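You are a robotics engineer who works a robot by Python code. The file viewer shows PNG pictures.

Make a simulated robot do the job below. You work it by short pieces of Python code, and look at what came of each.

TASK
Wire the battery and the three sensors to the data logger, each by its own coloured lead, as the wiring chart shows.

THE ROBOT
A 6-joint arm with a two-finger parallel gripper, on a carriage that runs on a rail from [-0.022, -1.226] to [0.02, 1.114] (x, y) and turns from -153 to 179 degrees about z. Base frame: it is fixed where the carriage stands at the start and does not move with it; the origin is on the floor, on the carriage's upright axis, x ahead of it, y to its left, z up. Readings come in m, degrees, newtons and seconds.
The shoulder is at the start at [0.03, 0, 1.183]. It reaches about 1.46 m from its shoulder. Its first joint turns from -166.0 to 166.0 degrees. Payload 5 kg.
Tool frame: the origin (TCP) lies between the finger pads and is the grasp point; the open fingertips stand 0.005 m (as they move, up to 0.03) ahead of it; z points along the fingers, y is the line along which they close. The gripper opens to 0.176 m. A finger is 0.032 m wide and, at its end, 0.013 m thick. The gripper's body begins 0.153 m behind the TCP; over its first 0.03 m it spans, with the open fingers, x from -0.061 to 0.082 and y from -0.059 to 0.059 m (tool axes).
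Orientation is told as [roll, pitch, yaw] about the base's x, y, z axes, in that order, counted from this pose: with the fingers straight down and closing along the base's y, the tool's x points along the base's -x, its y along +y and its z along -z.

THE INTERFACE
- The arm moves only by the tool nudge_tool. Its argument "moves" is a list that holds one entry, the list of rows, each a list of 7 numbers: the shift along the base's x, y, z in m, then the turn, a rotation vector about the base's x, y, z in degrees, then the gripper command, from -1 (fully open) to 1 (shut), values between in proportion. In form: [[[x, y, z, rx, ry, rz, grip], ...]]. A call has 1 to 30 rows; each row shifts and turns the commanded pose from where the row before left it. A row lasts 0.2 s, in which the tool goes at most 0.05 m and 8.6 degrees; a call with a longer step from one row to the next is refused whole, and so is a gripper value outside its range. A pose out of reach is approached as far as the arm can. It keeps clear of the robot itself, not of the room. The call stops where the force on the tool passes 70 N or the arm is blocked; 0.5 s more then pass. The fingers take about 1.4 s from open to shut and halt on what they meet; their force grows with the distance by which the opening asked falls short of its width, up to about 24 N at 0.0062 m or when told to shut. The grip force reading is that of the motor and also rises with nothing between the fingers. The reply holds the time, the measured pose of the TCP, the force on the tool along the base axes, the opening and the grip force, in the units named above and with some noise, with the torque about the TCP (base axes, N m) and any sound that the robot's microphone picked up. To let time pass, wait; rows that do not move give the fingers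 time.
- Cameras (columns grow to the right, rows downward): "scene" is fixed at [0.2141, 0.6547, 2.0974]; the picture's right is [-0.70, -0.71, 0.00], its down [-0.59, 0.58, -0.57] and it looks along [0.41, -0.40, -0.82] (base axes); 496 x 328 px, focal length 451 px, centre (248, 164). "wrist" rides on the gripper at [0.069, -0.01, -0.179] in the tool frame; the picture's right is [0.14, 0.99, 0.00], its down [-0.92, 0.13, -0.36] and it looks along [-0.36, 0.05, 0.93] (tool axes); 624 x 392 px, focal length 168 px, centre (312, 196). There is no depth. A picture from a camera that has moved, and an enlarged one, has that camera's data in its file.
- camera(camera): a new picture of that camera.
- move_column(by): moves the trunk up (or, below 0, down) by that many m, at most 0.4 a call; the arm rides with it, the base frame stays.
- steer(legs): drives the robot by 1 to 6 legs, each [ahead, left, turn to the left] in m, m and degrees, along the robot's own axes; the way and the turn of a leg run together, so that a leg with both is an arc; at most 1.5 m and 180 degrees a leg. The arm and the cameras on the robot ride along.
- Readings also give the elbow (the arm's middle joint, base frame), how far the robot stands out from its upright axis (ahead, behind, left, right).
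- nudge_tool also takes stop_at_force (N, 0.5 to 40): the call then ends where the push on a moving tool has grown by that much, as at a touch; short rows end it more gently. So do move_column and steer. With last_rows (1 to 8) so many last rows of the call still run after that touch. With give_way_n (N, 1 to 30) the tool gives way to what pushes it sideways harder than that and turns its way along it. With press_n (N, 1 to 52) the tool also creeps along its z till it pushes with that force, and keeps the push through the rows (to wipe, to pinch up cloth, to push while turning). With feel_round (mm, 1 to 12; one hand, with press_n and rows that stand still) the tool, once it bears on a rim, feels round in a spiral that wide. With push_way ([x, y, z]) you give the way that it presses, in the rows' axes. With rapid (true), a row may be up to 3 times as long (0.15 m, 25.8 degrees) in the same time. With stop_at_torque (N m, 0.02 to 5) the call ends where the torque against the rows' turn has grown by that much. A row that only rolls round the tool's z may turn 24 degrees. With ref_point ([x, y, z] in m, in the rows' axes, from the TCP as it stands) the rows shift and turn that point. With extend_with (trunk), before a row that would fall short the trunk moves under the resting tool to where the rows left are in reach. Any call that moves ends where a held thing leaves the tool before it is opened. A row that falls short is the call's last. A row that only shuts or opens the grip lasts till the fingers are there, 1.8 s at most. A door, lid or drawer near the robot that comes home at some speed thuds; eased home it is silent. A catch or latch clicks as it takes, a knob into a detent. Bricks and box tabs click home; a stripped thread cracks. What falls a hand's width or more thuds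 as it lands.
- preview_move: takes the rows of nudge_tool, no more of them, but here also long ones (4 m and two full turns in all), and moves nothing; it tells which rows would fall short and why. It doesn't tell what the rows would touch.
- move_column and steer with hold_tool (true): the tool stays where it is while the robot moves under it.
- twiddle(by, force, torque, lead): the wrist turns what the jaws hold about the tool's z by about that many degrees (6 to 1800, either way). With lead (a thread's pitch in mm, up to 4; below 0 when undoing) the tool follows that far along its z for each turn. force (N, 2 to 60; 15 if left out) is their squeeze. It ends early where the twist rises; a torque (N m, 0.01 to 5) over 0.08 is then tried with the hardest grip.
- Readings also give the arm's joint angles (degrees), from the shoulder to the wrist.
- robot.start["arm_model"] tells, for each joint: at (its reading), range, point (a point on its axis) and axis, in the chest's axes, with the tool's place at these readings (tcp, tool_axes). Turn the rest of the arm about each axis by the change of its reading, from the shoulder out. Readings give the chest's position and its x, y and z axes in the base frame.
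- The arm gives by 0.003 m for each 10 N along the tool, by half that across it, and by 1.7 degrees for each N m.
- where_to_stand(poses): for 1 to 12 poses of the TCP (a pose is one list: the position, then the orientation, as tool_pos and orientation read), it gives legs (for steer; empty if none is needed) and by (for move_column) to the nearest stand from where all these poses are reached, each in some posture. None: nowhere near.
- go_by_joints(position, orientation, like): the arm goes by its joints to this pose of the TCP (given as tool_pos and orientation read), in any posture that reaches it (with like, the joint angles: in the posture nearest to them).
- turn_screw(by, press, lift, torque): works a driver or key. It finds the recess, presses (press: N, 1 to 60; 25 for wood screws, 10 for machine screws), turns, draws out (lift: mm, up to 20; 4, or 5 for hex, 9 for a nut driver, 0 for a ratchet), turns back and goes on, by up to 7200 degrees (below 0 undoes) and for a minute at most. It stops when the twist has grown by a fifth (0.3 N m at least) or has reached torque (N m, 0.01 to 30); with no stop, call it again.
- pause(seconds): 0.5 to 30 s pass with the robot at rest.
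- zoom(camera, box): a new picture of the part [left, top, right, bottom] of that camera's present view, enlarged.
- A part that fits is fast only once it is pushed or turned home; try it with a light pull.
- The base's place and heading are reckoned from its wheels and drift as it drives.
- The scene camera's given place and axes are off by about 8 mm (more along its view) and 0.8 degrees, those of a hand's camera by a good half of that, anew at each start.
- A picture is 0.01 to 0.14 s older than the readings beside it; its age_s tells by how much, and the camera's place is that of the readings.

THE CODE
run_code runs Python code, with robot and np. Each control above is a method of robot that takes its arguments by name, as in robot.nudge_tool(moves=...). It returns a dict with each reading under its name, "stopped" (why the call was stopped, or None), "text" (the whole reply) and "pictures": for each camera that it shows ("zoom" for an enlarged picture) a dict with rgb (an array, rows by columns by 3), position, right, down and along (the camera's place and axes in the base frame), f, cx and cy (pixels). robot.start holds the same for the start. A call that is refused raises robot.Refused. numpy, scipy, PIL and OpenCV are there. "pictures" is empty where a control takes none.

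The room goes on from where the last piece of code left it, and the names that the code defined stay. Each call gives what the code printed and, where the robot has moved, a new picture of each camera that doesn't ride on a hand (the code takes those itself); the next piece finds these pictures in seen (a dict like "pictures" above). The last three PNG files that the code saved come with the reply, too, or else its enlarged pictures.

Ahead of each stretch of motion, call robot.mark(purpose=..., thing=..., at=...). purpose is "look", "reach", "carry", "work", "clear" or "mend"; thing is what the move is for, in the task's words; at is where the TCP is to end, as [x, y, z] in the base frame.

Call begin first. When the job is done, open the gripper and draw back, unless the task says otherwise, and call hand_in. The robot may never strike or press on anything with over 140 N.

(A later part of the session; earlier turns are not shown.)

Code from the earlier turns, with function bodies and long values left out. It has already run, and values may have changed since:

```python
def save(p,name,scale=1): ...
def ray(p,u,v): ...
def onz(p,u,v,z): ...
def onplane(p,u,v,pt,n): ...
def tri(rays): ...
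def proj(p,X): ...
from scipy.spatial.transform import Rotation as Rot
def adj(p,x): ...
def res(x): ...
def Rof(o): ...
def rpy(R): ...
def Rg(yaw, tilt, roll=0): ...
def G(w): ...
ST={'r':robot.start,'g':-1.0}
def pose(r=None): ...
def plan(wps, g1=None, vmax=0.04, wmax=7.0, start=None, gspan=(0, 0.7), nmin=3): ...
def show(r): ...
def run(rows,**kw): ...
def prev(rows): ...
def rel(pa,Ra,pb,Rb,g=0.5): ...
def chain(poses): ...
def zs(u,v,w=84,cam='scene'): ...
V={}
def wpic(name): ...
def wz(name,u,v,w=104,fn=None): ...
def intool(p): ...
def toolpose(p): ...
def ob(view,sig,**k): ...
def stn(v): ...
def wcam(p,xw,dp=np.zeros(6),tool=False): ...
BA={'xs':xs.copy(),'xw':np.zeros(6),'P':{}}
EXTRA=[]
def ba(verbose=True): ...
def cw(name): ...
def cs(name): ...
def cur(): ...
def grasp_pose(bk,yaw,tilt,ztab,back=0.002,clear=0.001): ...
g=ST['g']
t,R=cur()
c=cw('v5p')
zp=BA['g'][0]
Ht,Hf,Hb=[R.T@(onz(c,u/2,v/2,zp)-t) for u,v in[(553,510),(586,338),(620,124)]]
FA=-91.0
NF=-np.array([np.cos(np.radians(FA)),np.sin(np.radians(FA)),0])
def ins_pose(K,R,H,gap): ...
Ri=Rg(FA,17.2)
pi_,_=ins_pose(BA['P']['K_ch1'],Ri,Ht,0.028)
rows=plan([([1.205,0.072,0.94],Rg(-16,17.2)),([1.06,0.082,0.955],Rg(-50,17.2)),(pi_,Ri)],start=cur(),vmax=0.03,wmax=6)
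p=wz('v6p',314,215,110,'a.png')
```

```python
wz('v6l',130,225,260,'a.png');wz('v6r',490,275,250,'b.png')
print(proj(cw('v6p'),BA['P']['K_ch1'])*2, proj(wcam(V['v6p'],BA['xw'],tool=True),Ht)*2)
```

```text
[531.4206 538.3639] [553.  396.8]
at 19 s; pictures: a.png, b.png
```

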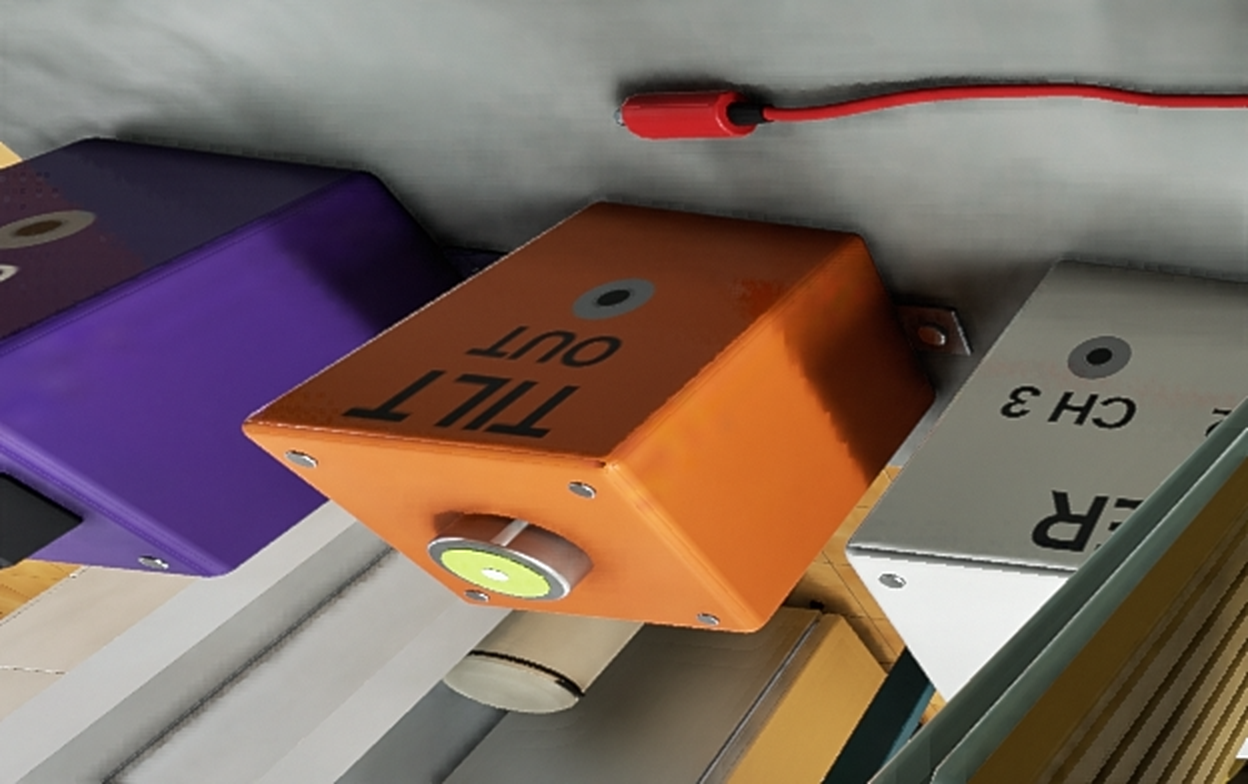

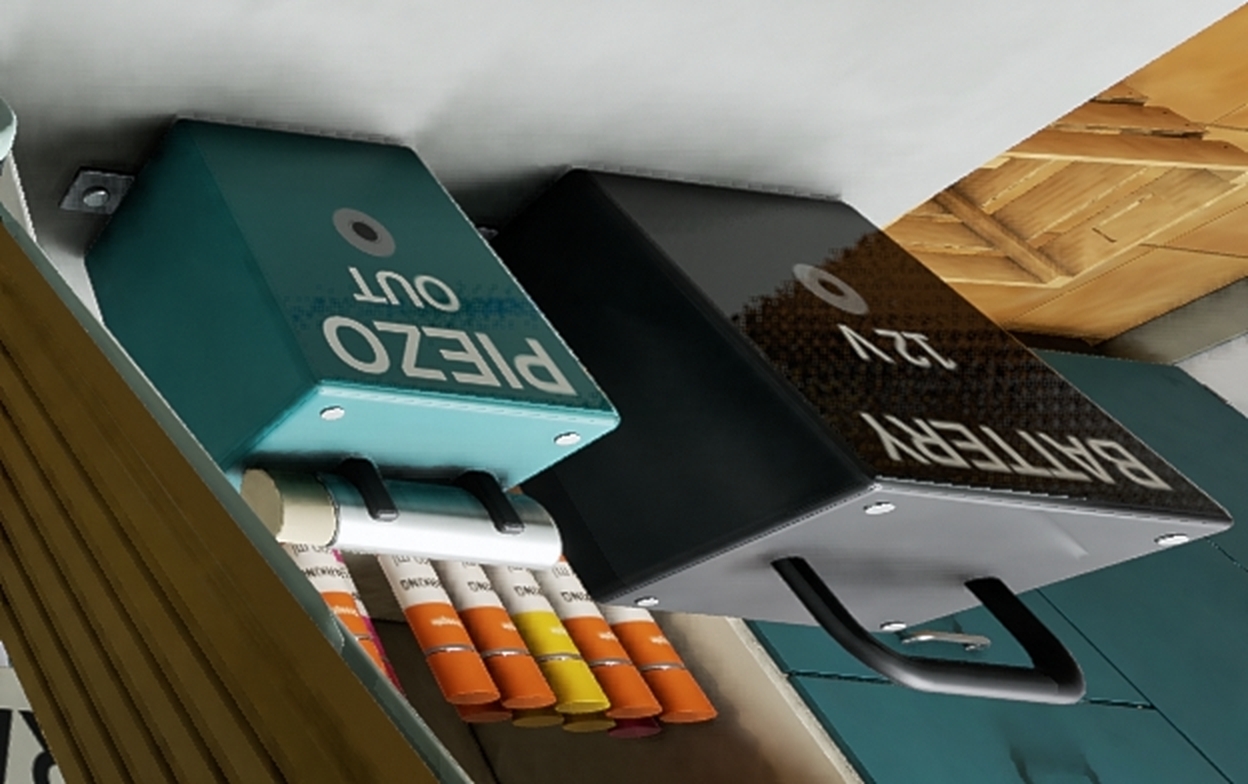

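```python
ob('v6p',2,K_ch1=(539,528))
ob('v6l',1.5,K_crack=(42,228),K_tilt=(614,298),K_ch3=(1099,357),o_fm=(301,460),o_fp=(582,490),o_bm=(477,597),bub=(494,573),l_fm=(892,582),p_bp=(152,564),T_rnb=(764,114))
ob('v6r',1.5,K_piezo=(364,232),K_bat=(829,288),z_fm=(332,414),z_fp=(567,439),b_fm=(879,509),b_bm=(647,602))
ba()
t,R=cur();c=cw('v5p');t5,R5=toolpose(V['v5p']);zp=BA['g'][0]
Ht,Hf,Hb=[R5.T@(onz(c,u/2,v/2,zp)-t5) for u,v in[(555,510),(587,338),(620,124)]]
print('in tool',Ht,Hf,Hb,np.linalg.norm(Ht-Hf),np.linalg.norm(Hf-Hb))
K=BA['P']['K_ch1'];print('tip',t+R@Ht,'front',t+R@Hf,'back',t+R@Hb,'socket',K,'from this view',onplane(cw('v6p'),539/2,528/2,K,NF),BA['D'])
```

```text
cost 27.8 n 120 scene [-0.6192  0.6225  0.1534] [-0.0106  0.0017 -0.0011] wrist [-0.1381  0.1293 -0.1608] [-0.002  -0.0007  0.0076] sd [0.0006 0.0004 0.0015]
g [ 0.8684  0.9058 -0.0007 -0.0178] sd [0.0017 0.0016 0.0017 0.0018] fing [ 0.0158  0.0211  0.0278 -0.012 ]
K_bat [ 1.2636 -0.0231  0.9058]
K_ch1 [ 0.8935 -0.0165  0.9058]
K_ch2 [ 0.8353 -0.0155  0.9059]
K_ch3 [ 0.7773 -0.0145  0.9059]
K_crack [ 0.4737 -0.0091  0.9057]
K_piezo [ 1.1038 -0.0203  0.9059]
K_power [ 0.9589 -0.0178  0.9059]
K_tilt [ 0.6334 -0.0119  0.9059]
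in tool [-0.0434 -0.      0.039 ] [-0.0164  0.0002  0.0307] [ 0.0119 -0.0002  0.0219] 0.02821833679692988 0.029675744482505175
tip [0.893  0.0115 0.9086] front [0.8939 0.0397 0.9085] back [0.8941 0.0693 0.9084] socket [ 0.8935 -0.0165  0.9058] from this view [ 0.8935 -0.0165  0.9056] {'v0': array([-0.0001,  0.0003,  0.0005, -0.0003,  0.    , -0.    ]), 'v1': array([-0.0001, -0.0005,  0.0001,  0.0005, -0.0001,  0.0003]), 'v2': array([ 0.0003,  0.0001, -0.0005, -0.0002,  0.0001, -0.0004]), 'v3': array([ 0.    ,  0.0001, -0.    , -0.0003,  0.0001, -0.0003]), 'v4': array([-0.    , -0.0001,  0.0001,  0.0003,  0.0001,  0.0003]), 'v6': array([-0.0001, -0.0002,  0.0002,  0.0001, -0.0002, -0.    ])}
at 19 s; pictures: none, as the robot has not moved
```

```python
def insert_rows(K,Htip,pin,extra=0.003,dR=None):
    t,R=cur();tp_=t+R@Htip;d=np.asarray(K)-tp_;gap=-d@NF;lat=d+gap*NF
    print('gap',round(gap,4),'lateral',lat)
    a=gap-0.004;n=max(2,int(np.ceil(a/0.005)));rows=[]
    w=np.diff(np.r_[0,np.minimum(1,(np.arange(n)+1)/max(1,n-1))])
    for i in range(n):rows.append([*map(float,-NF*a/n+lat*w[i]),0,0,0,1.0])
    rows+=[[*map(float,-NF*0.0016),0,0,0,1.0]]*5
    rest=pin-0.004-0.003
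    if rest>0:
        m=int(np.ceil(rest/0.003));rows+=[[*map(float,-NF*rest/m),0,0,0,1.0]]*m
    m=int(round((0.003+extra)/0.0012));rows+=[[*map(float,-NF*0.0012),0,0,0,1.0]]*m
    return rows
def depth(K,Htip):
    t,R=cur();d=t+R@Htip-K;print('pin depth',round(-d@NF,4),'lateral',d-(d@NF)*NF,'rpy',rpy(R))
robot.mark(purpose='work',thing='blue lead, plug into CH 1',at=[float(x) for x in ins_pose(K,R,Hf,0)[0]])
rows=insert_rows(K,Ht,0.029);print(len(rows))
r=run(rows,stop_at_force=8);depth(K,Ht)
p=wz('v7p',314,208,110,'a.png')
```

```text
gap 0.028 lateral [ 0.001  -0.     -0.0027]
23
t 22.7 pos [0.8949, 0.0186, 0.9291] ori [0.1, -17.0, -90.9] F [0.2, 1.9, 0.2] T [0.0, -0.01, 0.02] w 0.0142 gf 23.7 J [-7.6, 49.9, 0.0, 87.9, -23.4, 47.3, 115.4] stop stopped in row 18: the force on the tool changed by as much as was asked; the commanded pose now lies on the row's line, as far along as the tool got
  >> ["joints allow a turn about the tool's z of: [50.0, -280.0]", "stopped in row 18: the force on the tool changed by as much as was asked; the commanded pose now lies on the row's line, as far along as the tool got"]
pin depth 0.019 lateral [-0.0006  0.     -0.0017] rpy [ -0.0534 -17.0673 -91.1606]
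at 23 s; pictures: scene, a.png
```

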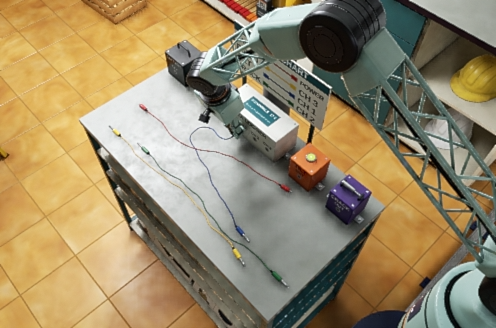

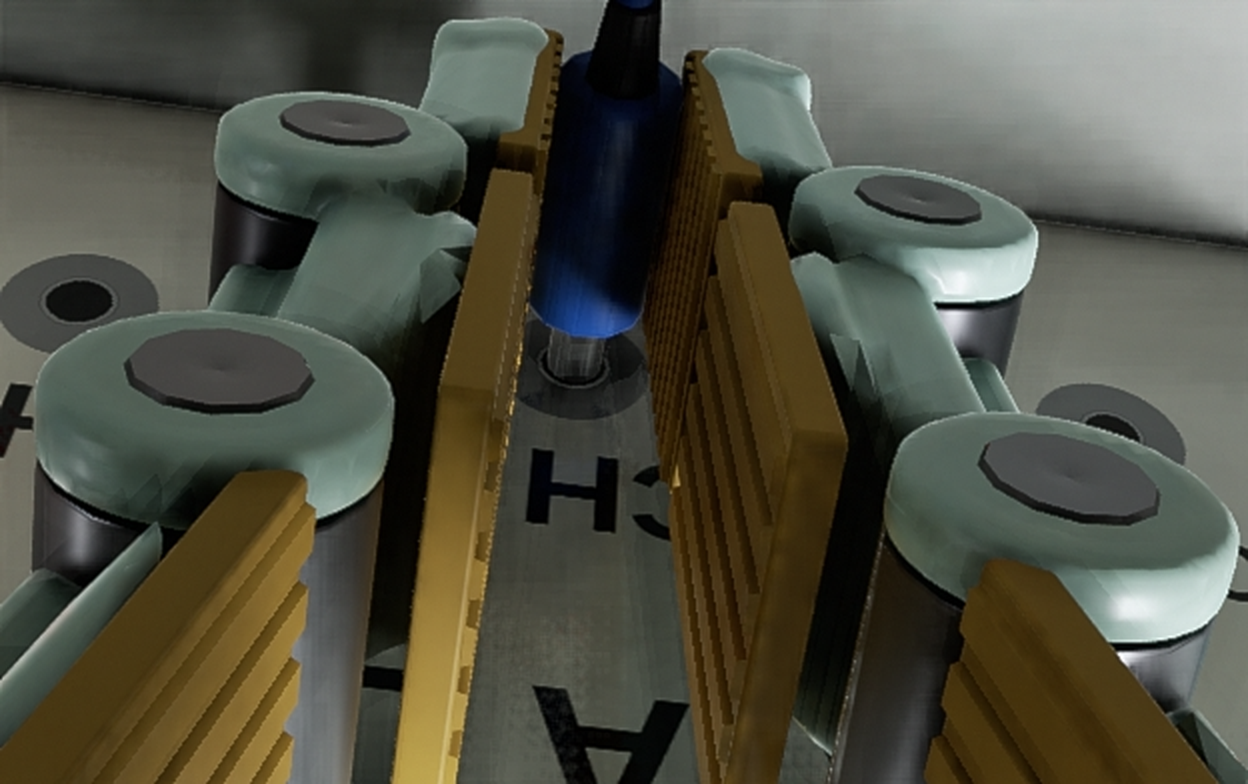

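```python
rows=[[*map(float,-NF*0.0015),0,0,0,1.0]]*10
r=run(rows,stop_at_force=22);depth(K,Ht)
p=wz('v8p',314,208,110,'a.png')
```

```text
t 24.9 pos [0.8962, 0.0065, 0.9304] ori [-0.2, -16.9, -91.1] F [-3.4, 13.8, -0.7] T [0.36, 0.11, -0.08] w 0.0142 gf 23.6 J [-6.7, 49.8, 0.0, 88.0, -23.0, 47.0, 114.4] stop None
  >> ["joints allow a turn about the tool's z of: [50.0, -280.0]", 'heard: snap']
pin depth 0.0288 lateral [ 0.001  -0.     -0.0008] rpy [ -0.1926 -16.7808 -91.2707]
at 25 s; pictures: scene, a.png
```

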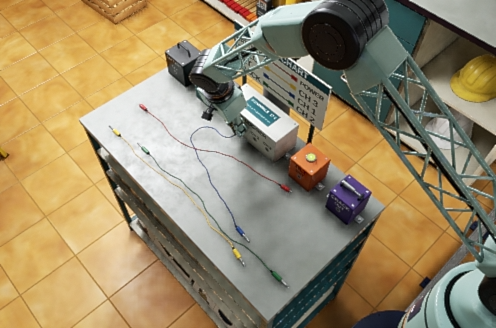

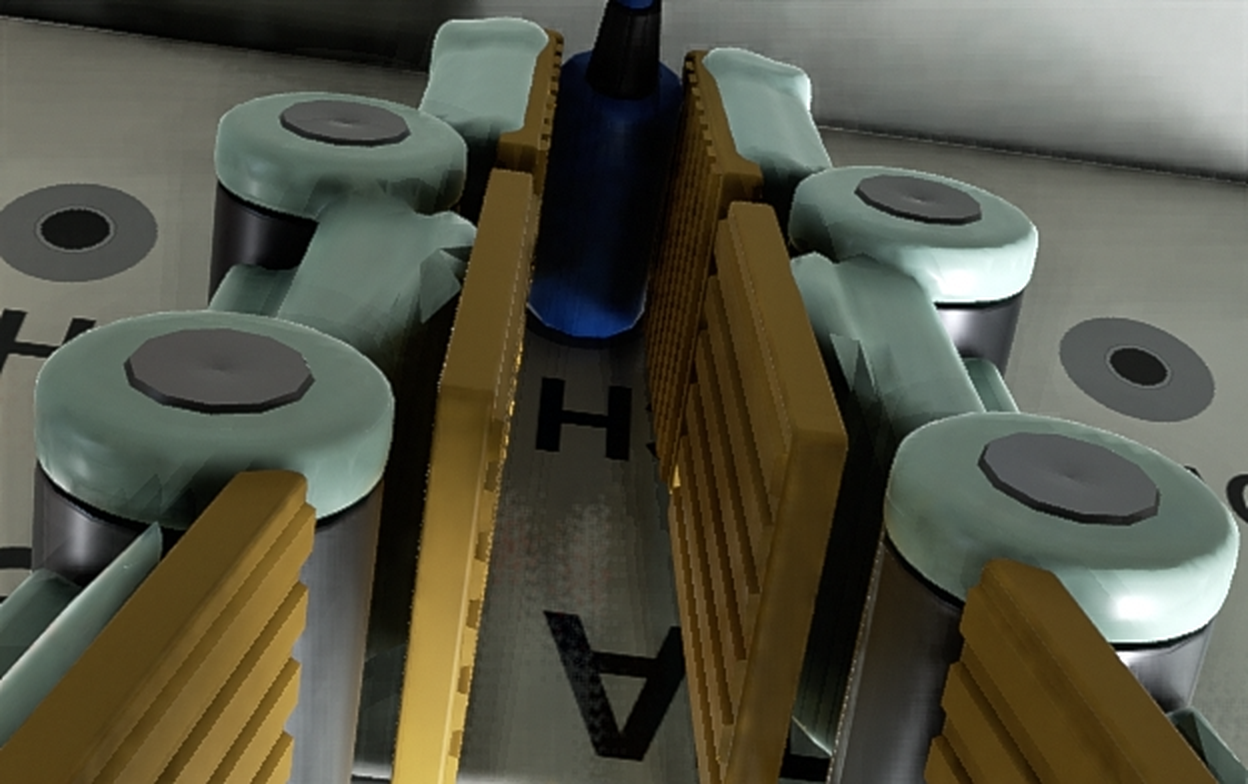

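```python
r=run([[*map(float,NF*0.0025),0,0,0,1.0]]*2+[[0,0,0,0,0,0,1.0]]*2);depth(K,Ht)
ob('v8p',2,K_ch2=(76,230),K_power=(1138,367));ob('v7p',2,K_ch2=(79,302))
ba()
p=wpic('v9');save(p,'w.png',2)
```

```text
t 25.8 pos [0.8963, 0.0068, 0.9301] ori [-0.3, -17.2, -91.2] F [-2.2, 0.6, -0.9] T [0.06, 0.02, -0.08] w 0.0142 gf 23.5 J [-7.0, 49.9, 0.0, 87.9, -23.6, 47.3, 115.1] stop None
  >> ['mean force: [-2.86, 1.51, -0.72]', "joints allow a turn about the tool's z of: [50.0, -280.0]"]
pin depth 0.0296 lateral [ 0.0009 -0.     -0.0012] rpy [ -0.056  -17.3188 -91.2681]
cost 29.8 n 126 scene [-0.5925  0.6175  0.131 ] [-0.0102  0.0015 -0.0014] wrist [-0.1527  0.1278 -0.1407] [-0.002  -0.0007  0.0081] sd [0.0006 0.0003 0.0014]
g [ 0.868   0.9052 -0.0002 -0.0181] sd [0.0017 0.0015 0.0017 0.0018] fing [ 0.0158  0.0211  0.028  -0.0118]
K_bat [ 1.2639 -0.0231  0.9052]
K_ch1 [ 0.8937 -0.0164  0.9052]
K_ch2 [ 0.8357 -0.0154  0.9052]
K_ch3 [ 0.7774 -0.0143  0.9053]
K_crack [ 0.4739 -0.0089  0.9051]
K_piezo [ 1.104  -0.0203  0.9053]
K_power [ 0.959  -0.0176  0.9052]
K_tilt [ 0.6336 -0.0117  0.9053]
at 26 s; pictures: scene, w.png
```

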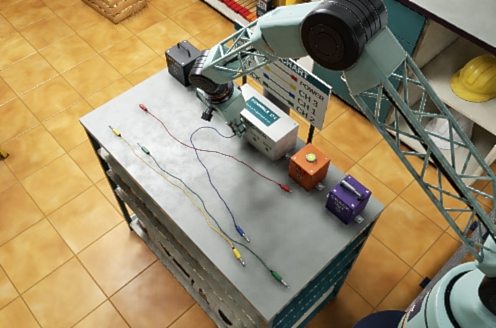

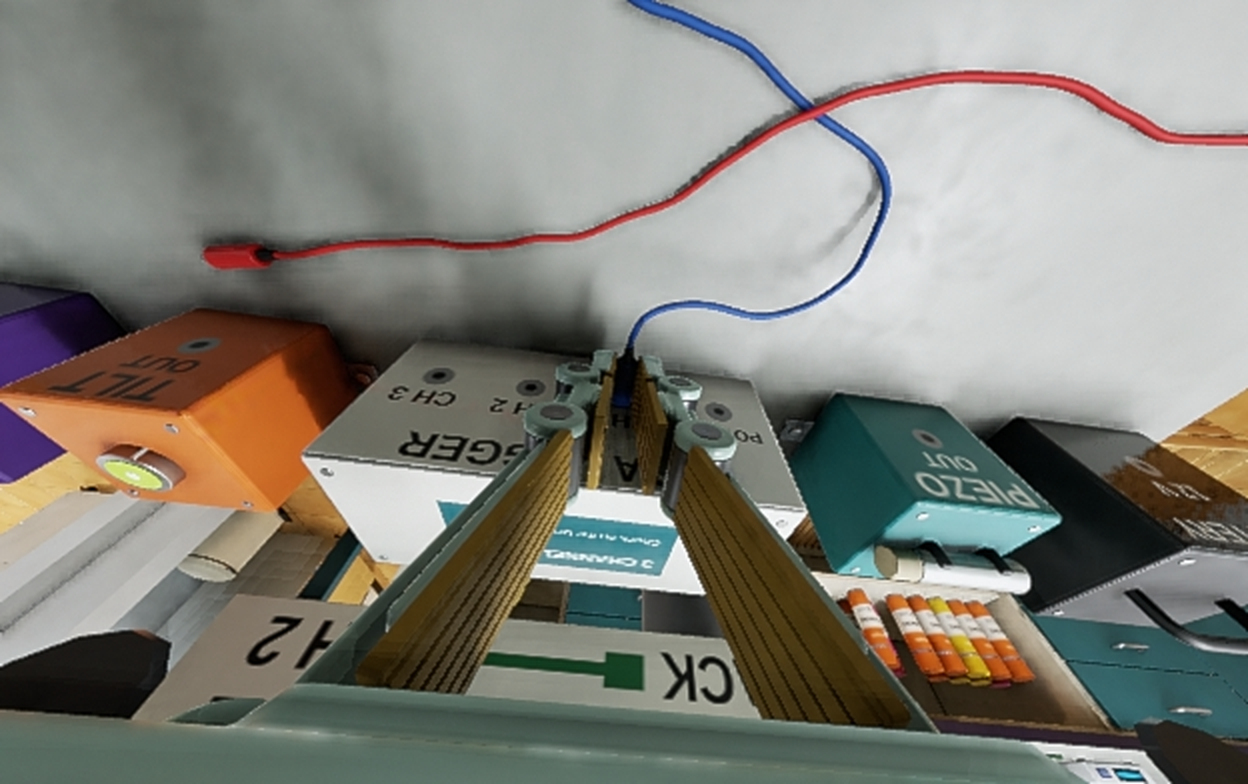

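```python
r=run([[*map(float,NF*0.0016),0,0,0,1.0]]+[[0,0,0,0,0,0,1.0]]*2);depth(K,Ht)
zp=BA['g'][0];TIPZ=BA['fg'][2];ZT=zp-0.007
def plug_from(view,pts):
    c=cw(view) if view[0]=='v' else cs(view)
    tip,fr,bk=[onz(c,u/2,v/2,BA['g'][0]) for u,v in pts];yaw=float(np.degrees(np.arctan2(*(tip-bk)[1::-1])))
    print('tip',tip,'front',fr,'back',bk,'pin',round(np.linalg.norm(tip-fr),4),'body',round(np.linalg.norm(fr-bk),4),'yaw',round(yaw,1));return tip,fr,bk,yaw
tip,fr,bk,yaw=plug_from('v2r',[(652,548),(646,503),(628,321)])
gp,gR=grasp_pose(bk,yaw,17,ZT,back=0.002,clear=0.0008);print(gp)
q=wcam(V['v5p'],BA['xw'],tool=True)
for u,v in[(920,232),(1037,262),(1070,508),(1238,560),(345,155),(217,170),(220,400),(36,420)]:print(onplane(q,u/2,v/2,[0.018,0,0],[1,0,0]))
```

```text
t 26.5 pos [0.8959, 0.007, 0.9296] ori [-0.3, -17.6, -91.3] F [-2.4, -5.7, 0.0] T [-0.11, 0.05, -0.09] w 0.0142 gf 23.3 J [-7.1, 50.0, 0.0, 87.9, -24.0, 47.5, 115.5] stop None
  >> ['mean force: [-2.21, -4.64, 0.58]', "joints allow a turn about the tool's z of: [50.0, -280.0]"]
pin depth 0.029 lateral [ 0.0007 -0.     -0.0008] rpy [ -0.0306 -17.5403 -91.3729]
tip [1.2594 0.1577 0.868 ] front [1.2516 0.1559 0.868 ] back [1.2227 0.1499 0.868 ] pin 0.008 body 0.0295 yaw 11.9
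[1.2276 0.151  0.8933]
[ 0.018   0.024  -0.0196]
[ 0.018   0.0333 -0.0233]
[ 0.018   0.0252 -0.0691]
[ 0.018   0.0343 -0.0731]
[ 0.018  -0.0247 -0.0199]
[ 0.018  -0.0337 -0.0281]
[ 0.018  -0.0259 -0.0692]
[ 0.018  -0.0352 -0.0748]
at 27 s; pictures: scene
```

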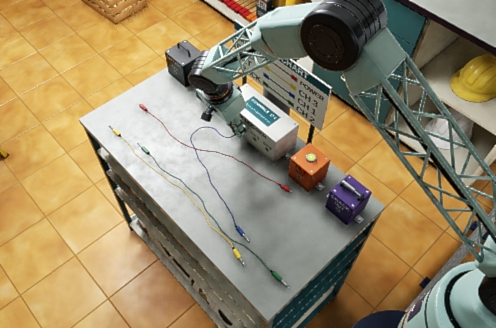

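```python
def release_and(wps,w=0.03,vmax=0.035,wmax=7,thing='',nxt='',at=None):
    t,R=cur();up=t-R[:,2]*0.035+NF*0.004
    robot.mark(purpose='clear',thing=thing,at=[float(x) for x in up])
    run([[0,0,0,0,0,0,G(w)]])
    t,R=cur()
    robot.mark(purpose='reach',thing=nxt,at=[float(x) for x in at])
    rows=plan([(up,R)]+wps,start=(t,R),vmax=vmax,wmax=wmax);print(len(rows),'rows')
    return run(rows)
hov=gp+np.array([-0.004,-0.001,0.022])
r=release_and([([1.07,0.10,0.98],Rg(-35,17)),([1.205,0.146,0.945],Rg(9,17)),(hov,gR)],thing='blue lead',nxt='red lead, far plug',at=gp)
print(cur()[0]);p=wz('v10p',314,205,110,'a.png');print([proj(cw('v10p'),X)*2 for X in (tip,fr,bk)])
```

```text
t 27.6 pos [0.8947, 0.0091, 0.9302] ori [-0.3, -17.7, -91.3] F [0.5, 0.4, -0.4] T [0.03, 0.05, 0.01] w 0.03 gf 0.1 J [-7.2, 50.0, 0.0, 87.8, -24.0, 47.5, 115.6] stop None
  >> ['mean force: [-0.27, -0.9, -0.09]', "joints allow a turn about the tool's z of: [50.0, -280.0]"]
19 rows
t 31.9 pos [1.2226, 0.1526, 0.9164] ori [-0.1, -16.3, 12.6] F [-0.2, 0.1, -0.7] T [-0.03, -0.02, -0.01] w 0.03 gf 0.0 J [-6.8, 75.9, 0.0, 27.2, 1.7, 60.5, -6.4] stop None
  >> ["joints allow a turn about the tool's z of: [170.0, -160.0]"]
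[1.2223 0.1531 0.916 ]
[array([553.3346, 298.6306]), array([560.4717, 248.8623]), array([595.8515,  47.5588])]
at 32 s; pictures: scene, a.png
```

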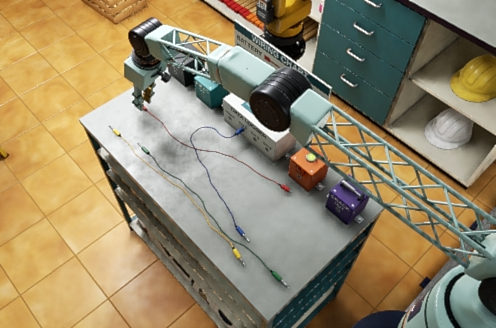

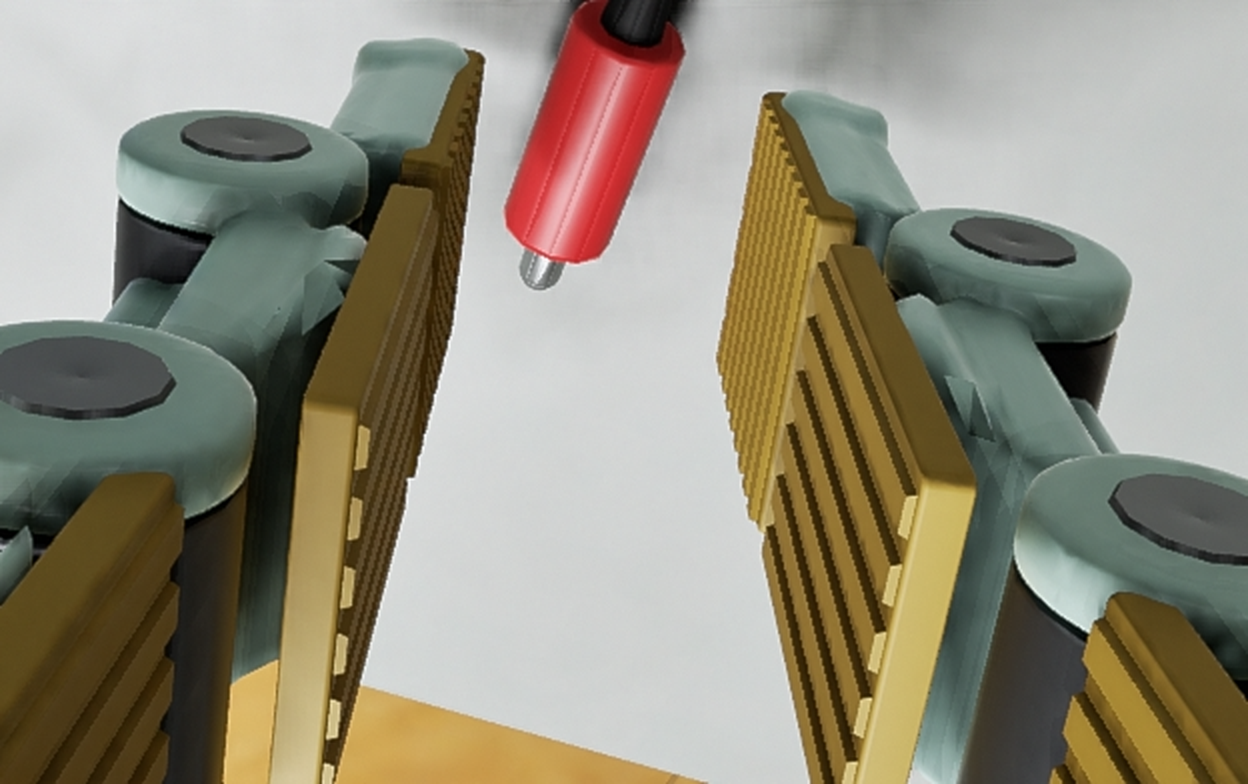

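```python
ST['R']=Rof([0.15,-16.65,12.25])
_run=run
def run(rows,**kw):
    r=_run(rows,**kw)
    if not r['stopped']:
        for w in rows: ST['R']=Rot.from_rotvec(np.radians(w[3:6])).as_matrix()@ST['R']
    elif np.abs(np.array(rows)[:,3:6]).max()>1e-6: ST['R']=cur()[1]
    return r
def here(): return cur()[0],ST['R']
def release_and(wps,w=0.03,vmax=0.035,wmax=7,thing='',nxt='',at=None):
    t,R=here();up=t-R[:,2]*0.035+NF*0.004
    robot.mark(purpose='clear',thing=thing,at=[float(x) for x in up])
    run([[0,0,0,0,0,0,G(w)]])
    robot.mark(purpose='reach',thing=nxt,at=[float(x) for x in at])
    rows=plan([(up,R)]+wps,start=here(),vmax=vmax,wmax=wmax);print(len(rows),'rows')
    return run(rows)
tip,fr,bk,yaw=plug_from('v10p',[(538,278),(558,228),(634,27)])
gp,gR=grasp_pose(bk,yaw,17,ZT,back=0.002,clear=0.0008);print(gp)
def descend(gp,gR,thing):
    robot.mark(purpose='reach',thing=thing,at=[float(x) for x in gp])
    rows=plan([(gp+[0,0,0.005],gR)],start=here(),vmax=0.012,wmax=5,nmin=3)
    run(rows)
    t,R=cur();d=gp-t;g=ST['g']
    r=run([[d[0]/2,d[1]/2,d[2]/3,0,0,0,g]]*2+[[0,0,d[2]/3,0,0,0,g]],stop_at_force=3);print('at',cur()[0],'want',gp)
    return r
r=descend(gp,gR,'red lead, far plug')
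p=wz('v11p',314,205,110,'a.png')
```

```text
tip [1.257  0.1547 0.868 ] front [1.2487 0.1545 0.868 ] back [1.2185 0.1531 0.868 ] pin 0.0083 body 0.0302 yaw 2.4
[1.2236 0.1533 0.8933]
t 33.2 pos [1.2264, 0.1508, 0.8973] ori [0.0, -17.0, 2.4] F [-0.1, 0.4, 0.4] T [0.01, -0.03, -0.04] w 0.03 gf 0.1 J [-7.6, 76.4, 0.0, 28.1, -1.8, 58.6, 6.0] stop None
  >> ["joints allow a turn about the tool's z of: [160.0, -170.0]"]
t 34.8 pos [1.2235, 0.1536, 0.8941] ori [0.0, -16.9, 2.4] F [-0.1, 0.3, 0.1] T [0.03, -0.02, 0.01] w 0.03 gf 0.0 J [-7.8, 76.1, 0.0, 29.4, -1.9, 57.5, 6.1] stop None
  >> ["joints allow a turn about the tool's z of: [160.0, -170.0]"]
at [1.2233 0.1531 0.8935] want [1.2236 0.1533 0.8933]
at 35 s; pictures: scene, a.png
```

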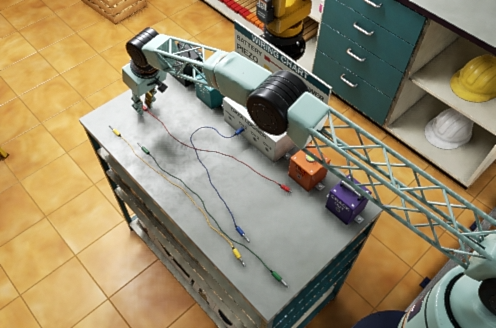

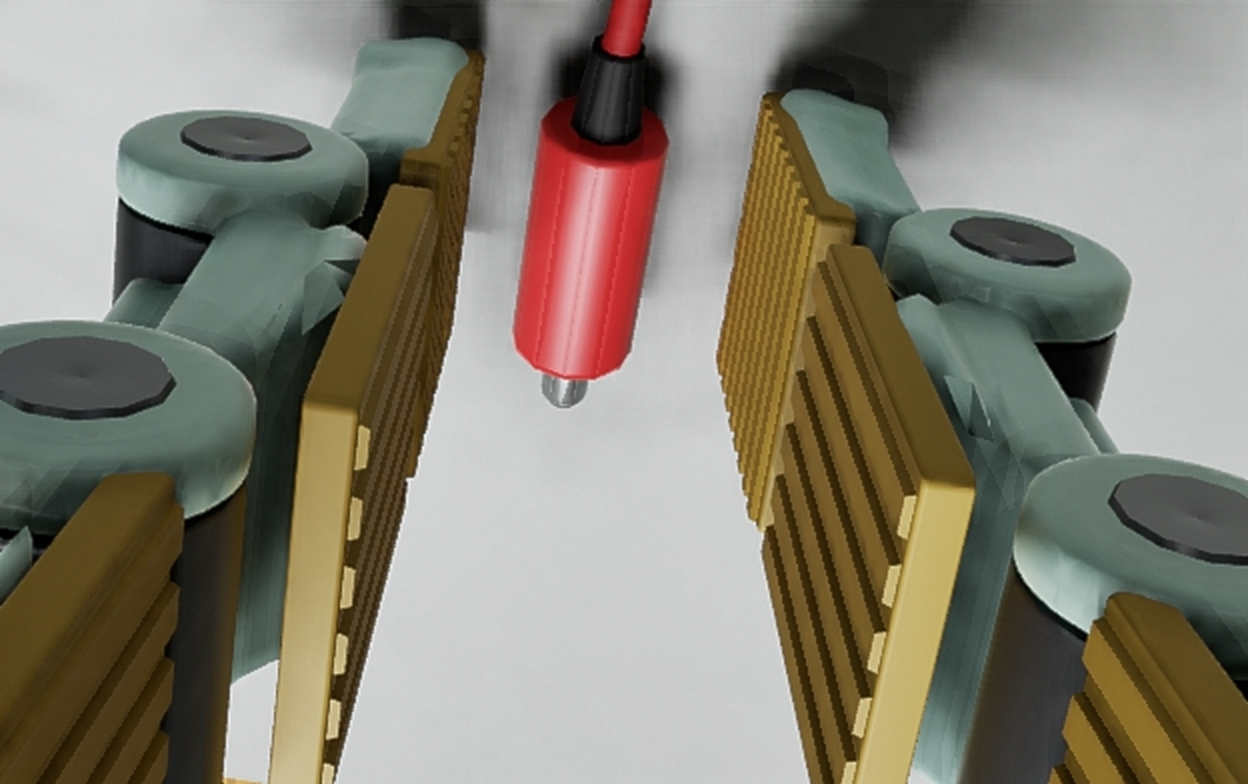

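```python
r=run([[0,0,0,0,0,0,1.0]])
p=wz('v12p',314,205,110,'b.png')
K=BA['P']['K_bat'];Ri=Rg(FA,17,28)
Ht0=np.array([-0.0255,0,0.0335])
pi_,_=ins_pose(K,Ri,Ht0,0.022);print(pi_)
rows=plan([([1.222,0.138,0.93],Rg(-6,17.5,2)),([1.24,0.085,0.945],Rg(-48,19,15)),(pi_,Ri)],start=here(),vmax=0.02,wmax=6.5);print(len(rows));prev(rows)
```

```text
t 36.3 pos [1.225, 0.152, 0.8952] ori [0.0, -16.9, 2.4] F [-0.3, 0.5, -0.6] T [0.01, -0.03, -0.03] w 0.0141 gf 23.7 J [-7.8, 76.1, 0.0, 29.4, -1.9, 57.6, 6.1] stop None
  >> ['mean force: [-0.07, 0.04, -0.04]', "joints allow a turn about the tool's z of: [160.0, -170.0]"]
[1.2533 0.0333 0.9269]
18
every row is in reach
at 36 s; pictures: scene, b.png
```

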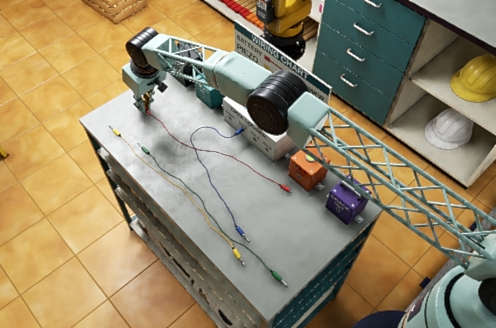

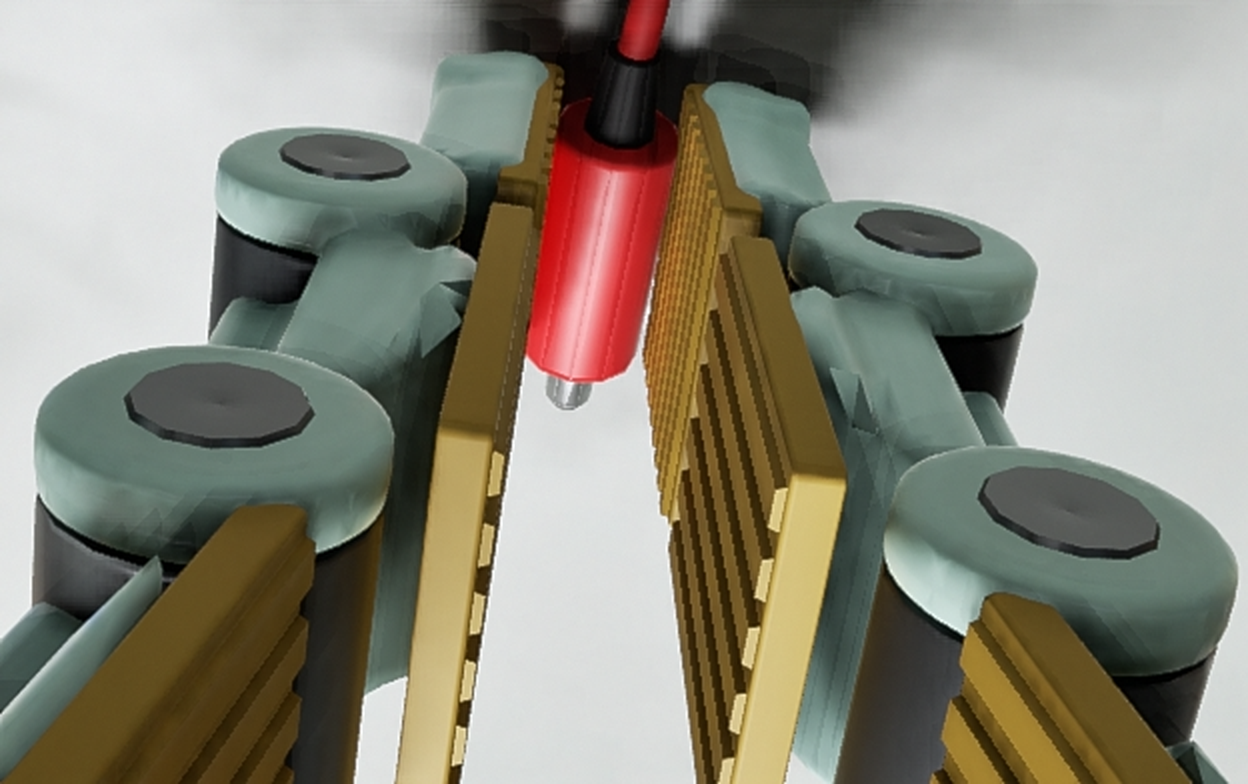

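```python
def inhand(view,pts):
    c=cw(view);t,R=toolpose(V[view]);H=[R.T@(onz(c,u/2,v/2,BA['g'][0])-t) for u,v in pts]
    d=H[0]-H[2];print('in tool',*H,'pin',round(np.linalg.norm(H[0]-H[1]),4),'body',round(np.linalg.norm(H[1]-H[2]),4),'skew',np.degrees(d[1]/np.linalg.norm(d)).round(1),'tilt',np.degrees(np.arctan2(d[2],-d[0])).round(1));return H
Ht,Hf,Hb=inhand('v12p',[(567,397),(577,349),(618,137)])
def align(R,Ht,Hb):
    d=R@(Ht-Hb);d/=np.linalg.norm(d);ax=np.cross(d,-NF)
    return Rot.from_rotvec(ax/np.linalg.norm(ax)*np.arcsin(np.linalg.norm(ax))).as_matrix()@R
Ri=align(Rg(FA,17,28),Ht,Hb);pi_,_=ins_pose(K,Ri,Ht,0.020);print(pi_,rpy(Ri))
robot.mark(purpose='carry',thing='red lead, to the battery',at=[float(x) for x in pi_])
rows=plan([([1.222,0.138,0.93],Rg(-6,17.5,2)),([1.24,0.085,0.945],Rg(-48,19,15)),(pi_,Ri)],start=here(),vmax=0.02,wmax=6.5)
r=run(rows);depth(K,Ht)
p=wpic('v13');save(p,'w.png',2);p=wz('v13p',314,205,110,'a.png');print(proj(cw('v13p'),K)*2)
```

```text
in tool [-0.0262 -0.0008  0.0355] [-0.019  -0.0006  0.0333] [ 0.0097 -0.0001  0.0245] pin 0.0076 body 0.03 skew -1.1 tilt 17.0
[1.2526 0.0326 0.9285] [ 29.1488 -15.4934 -98.2096]
t 38.2 pos [1.2295, 0.1135, 0.9422] ori [8.5, -19.2, -28.1] F [-0.3, -1.0, -0.1] T [0.03, 0.03, 0.02] w 0.0 gf 18.9 J [-6.4, 70.4, 0.0, 38.1, -4.6, 51.0, 35.2] stop stopped in row 8: the held thing left the tool; the commanded pose is now the measured one
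  >> ["joints allow a turn about the tool's z of: [130.0, -200.0]", 'stopped in row 8: the held thing left the tool; the commanded pose is now the measured one']
pin depth -0.1246 lateral [-0.0025  0.      0.0118] rpy [  8.4289 -19.2509 -28.1589]
[-329.1469  596.4541]
at 38 s; pictures: scene, w.png, a.png
```

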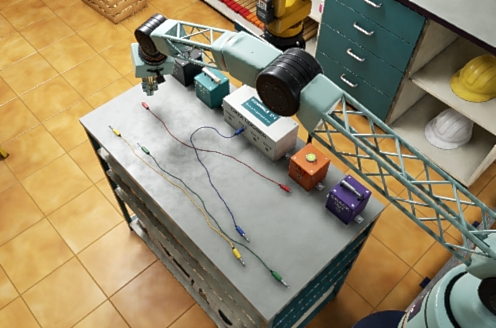

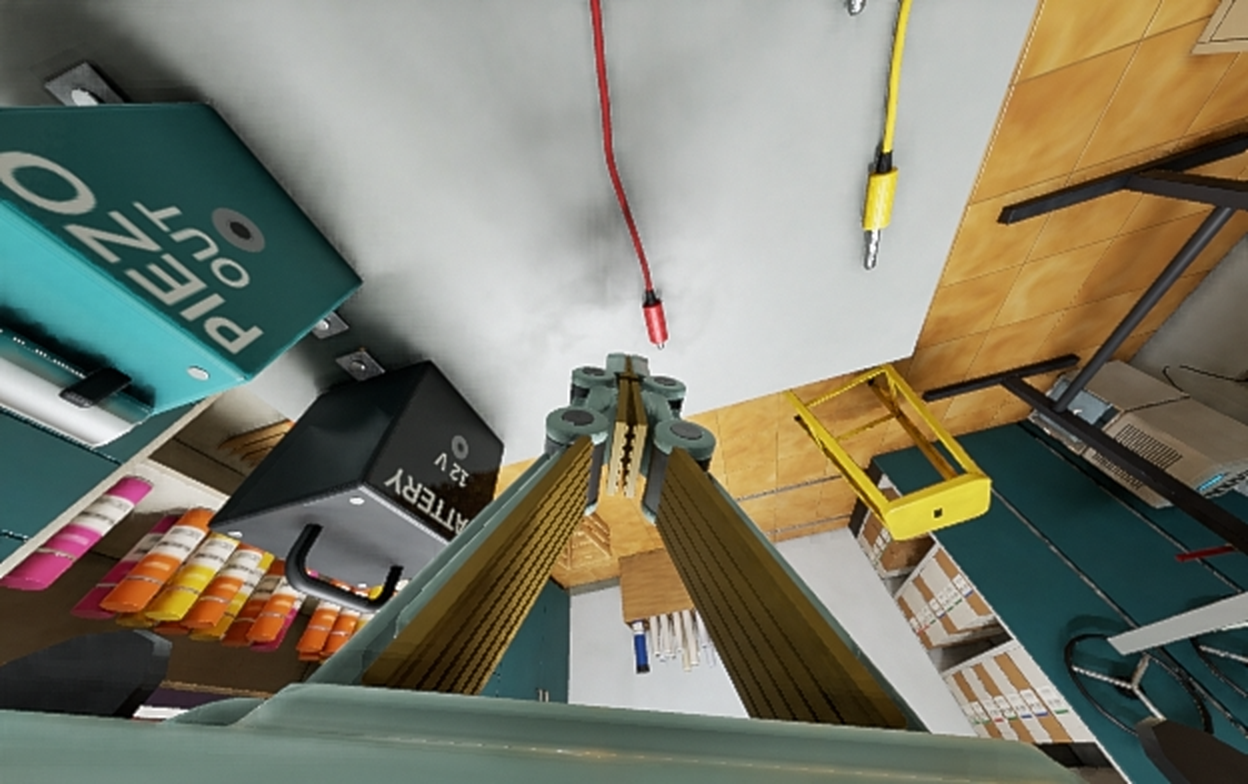

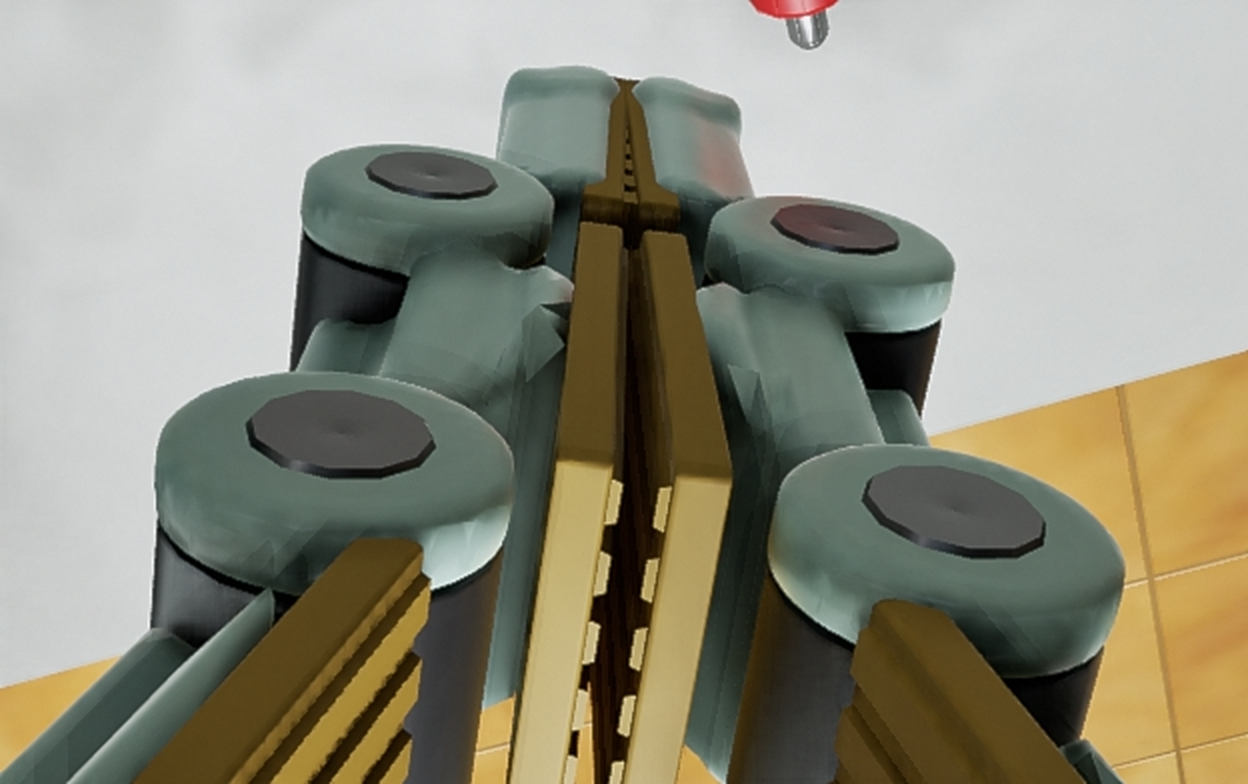

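```python
p=wz('v13r',327,160,104,'a.png')
print(toolpose(V['v12p'])[0],toolpose(V['v5p'])[0])
```

```text
[1.2234 0.1528 0.8943] [1.2249 0.0672 0.8928]
at 38 s; pictures: a.png
```

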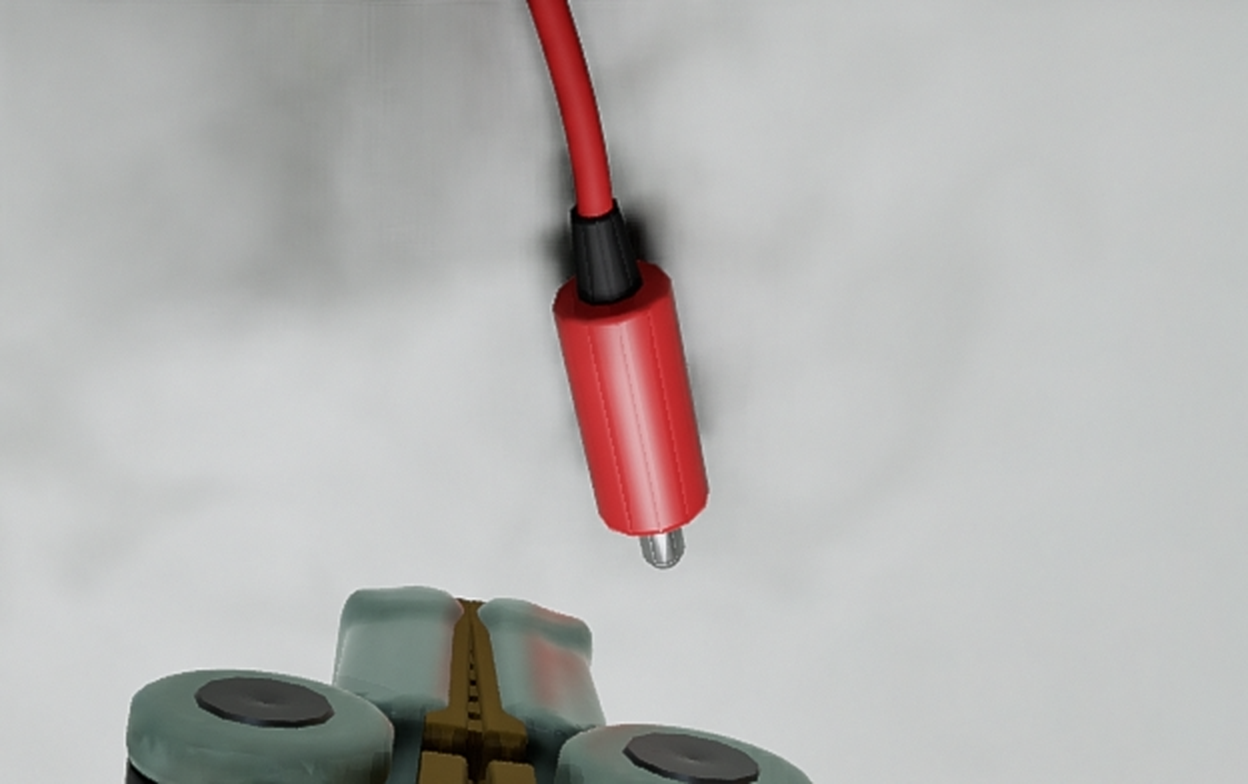

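```python
tip,fr,bk,yaw=plug_from('v13r',[(663,556),(654,503),(612,293)])
gp,gR=grasp_pose(bk,yaw,16,ZT,back=0.0017,clear=0.0);print(gp)
ST['R']=cur()[1]
robot.mark(purpose='mend',thing='red lead, far plug',at=[float(x) for x in gp])
rows=plan([(gp+[-0.002,-0.002,0.028],gR),(gp+[0,0,0.008],gR)],G(0.03),start=here(),vmax=0.012,wmax=6,gspan=(-0.3,0.25));print(len(rows));prev(rows)
r=run(rows);p=wz('v14p',314,205,110,'a.png');print(cur()[0])
```

```text
tip [1.2592 0.1412 0.868 ] front [1.2511 0.142  0.868 ] back [1.2219 0.144  0.868 ] pin 0.0081 body 0.0293 yaw -4.3
[1.2278 0.1436 0.8924]
8
every row is in reach
t 40.0 pos [1.2289, 0.1426, 0.8994] ori [0.0, -15.8, -4.4] F [0.6, -0.5, -0.1] T [-0.01, 0.04, -0.04] w 0.0299 gf 0.1 J [-7.7, 79.3, 0.0, 21.1, -3.7, 64.2, 13.3] stop None
  >> ["joints allow a turn about the tool's z of: [160.0, -180.0]"]
[1.2262 0.1439 0.899 ]
at 40 s; pictures: scene, a.png
```

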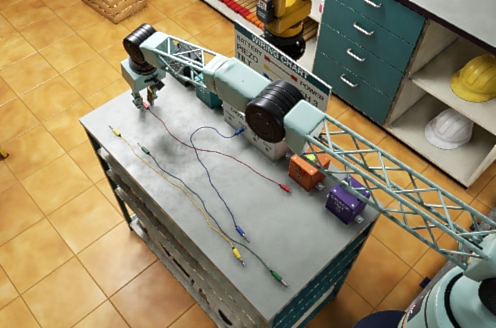

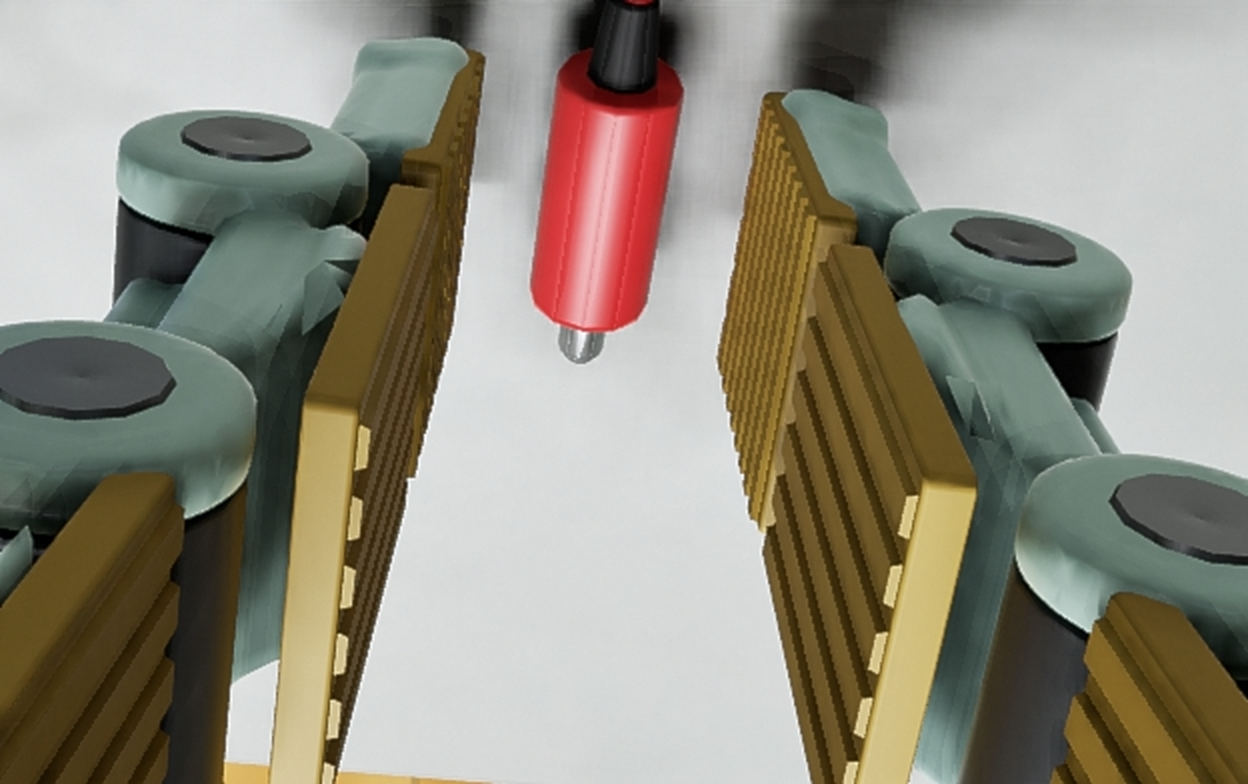

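```python
def touch_down(view,pts,tilt,back=0.0017):
    tip,fr,bk,yaw=plug_from(view,pts);t,R=cur()
    d=np.array([np.cos(np.radians(yaw)),np.sin(np.radians(yaw)),0])
    corner=np.array([bk[0],bk[1],ZT])-d*back;dd=corner-(t+R@[0.016,0,TIPZ]);print('shift',dd)
    g=ST['g'];h=-dd[2]-0.0025;n=max(2,int(np.ceil(h/0.003)))
    rows=[[dd[0]/n,dd[1]/n,-h/n,0,0,0,g]]*n+[[0,0,-0.001,0,0,0,g]]*7
    r=run(rows,stop_at_force=3);print(cur()[0]);return r
r=touch_down('v14p',[(580,352),(589,298),(621,83)],16)
p=wz('v15p',314,205,110,'a.png')
```

```text
tip [1.2572 0.1416 0.868 ] front [1.249  0.1422 0.868 ] back [1.2197 0.144  0.868 ] pin 0.0082 body 0.0294 yaw -3.7
shift [-0.0005 -0.0004 -0.0066]
t 41.9 pos [1.2254, 0.1421, 0.8933] ori [0.0, -15.8, -4.4] F [0.2, -0.4, -0.3] T [0.01, -0.03, -0.01] w 0.0299 gf 0.0 J [-7.7, 79.0, 0.0, 22.6, -3.7, 62.9, 13.3] stop stopped in row 7: the force on the tool changed by as much as was asked; the commanded pose now lies on the row's line, as far along as the tool got
  >> ["joints allow a turn about the tool's z of: [160.0, -180.0]", "stopped in row 7: the force on the tool changed by as much as was asked; the commanded pose now lies on the row's line, as far along as the tool got"]
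[1.2262 0.1429 0.8915]
at 42 s; pictures: scene, a.png
```

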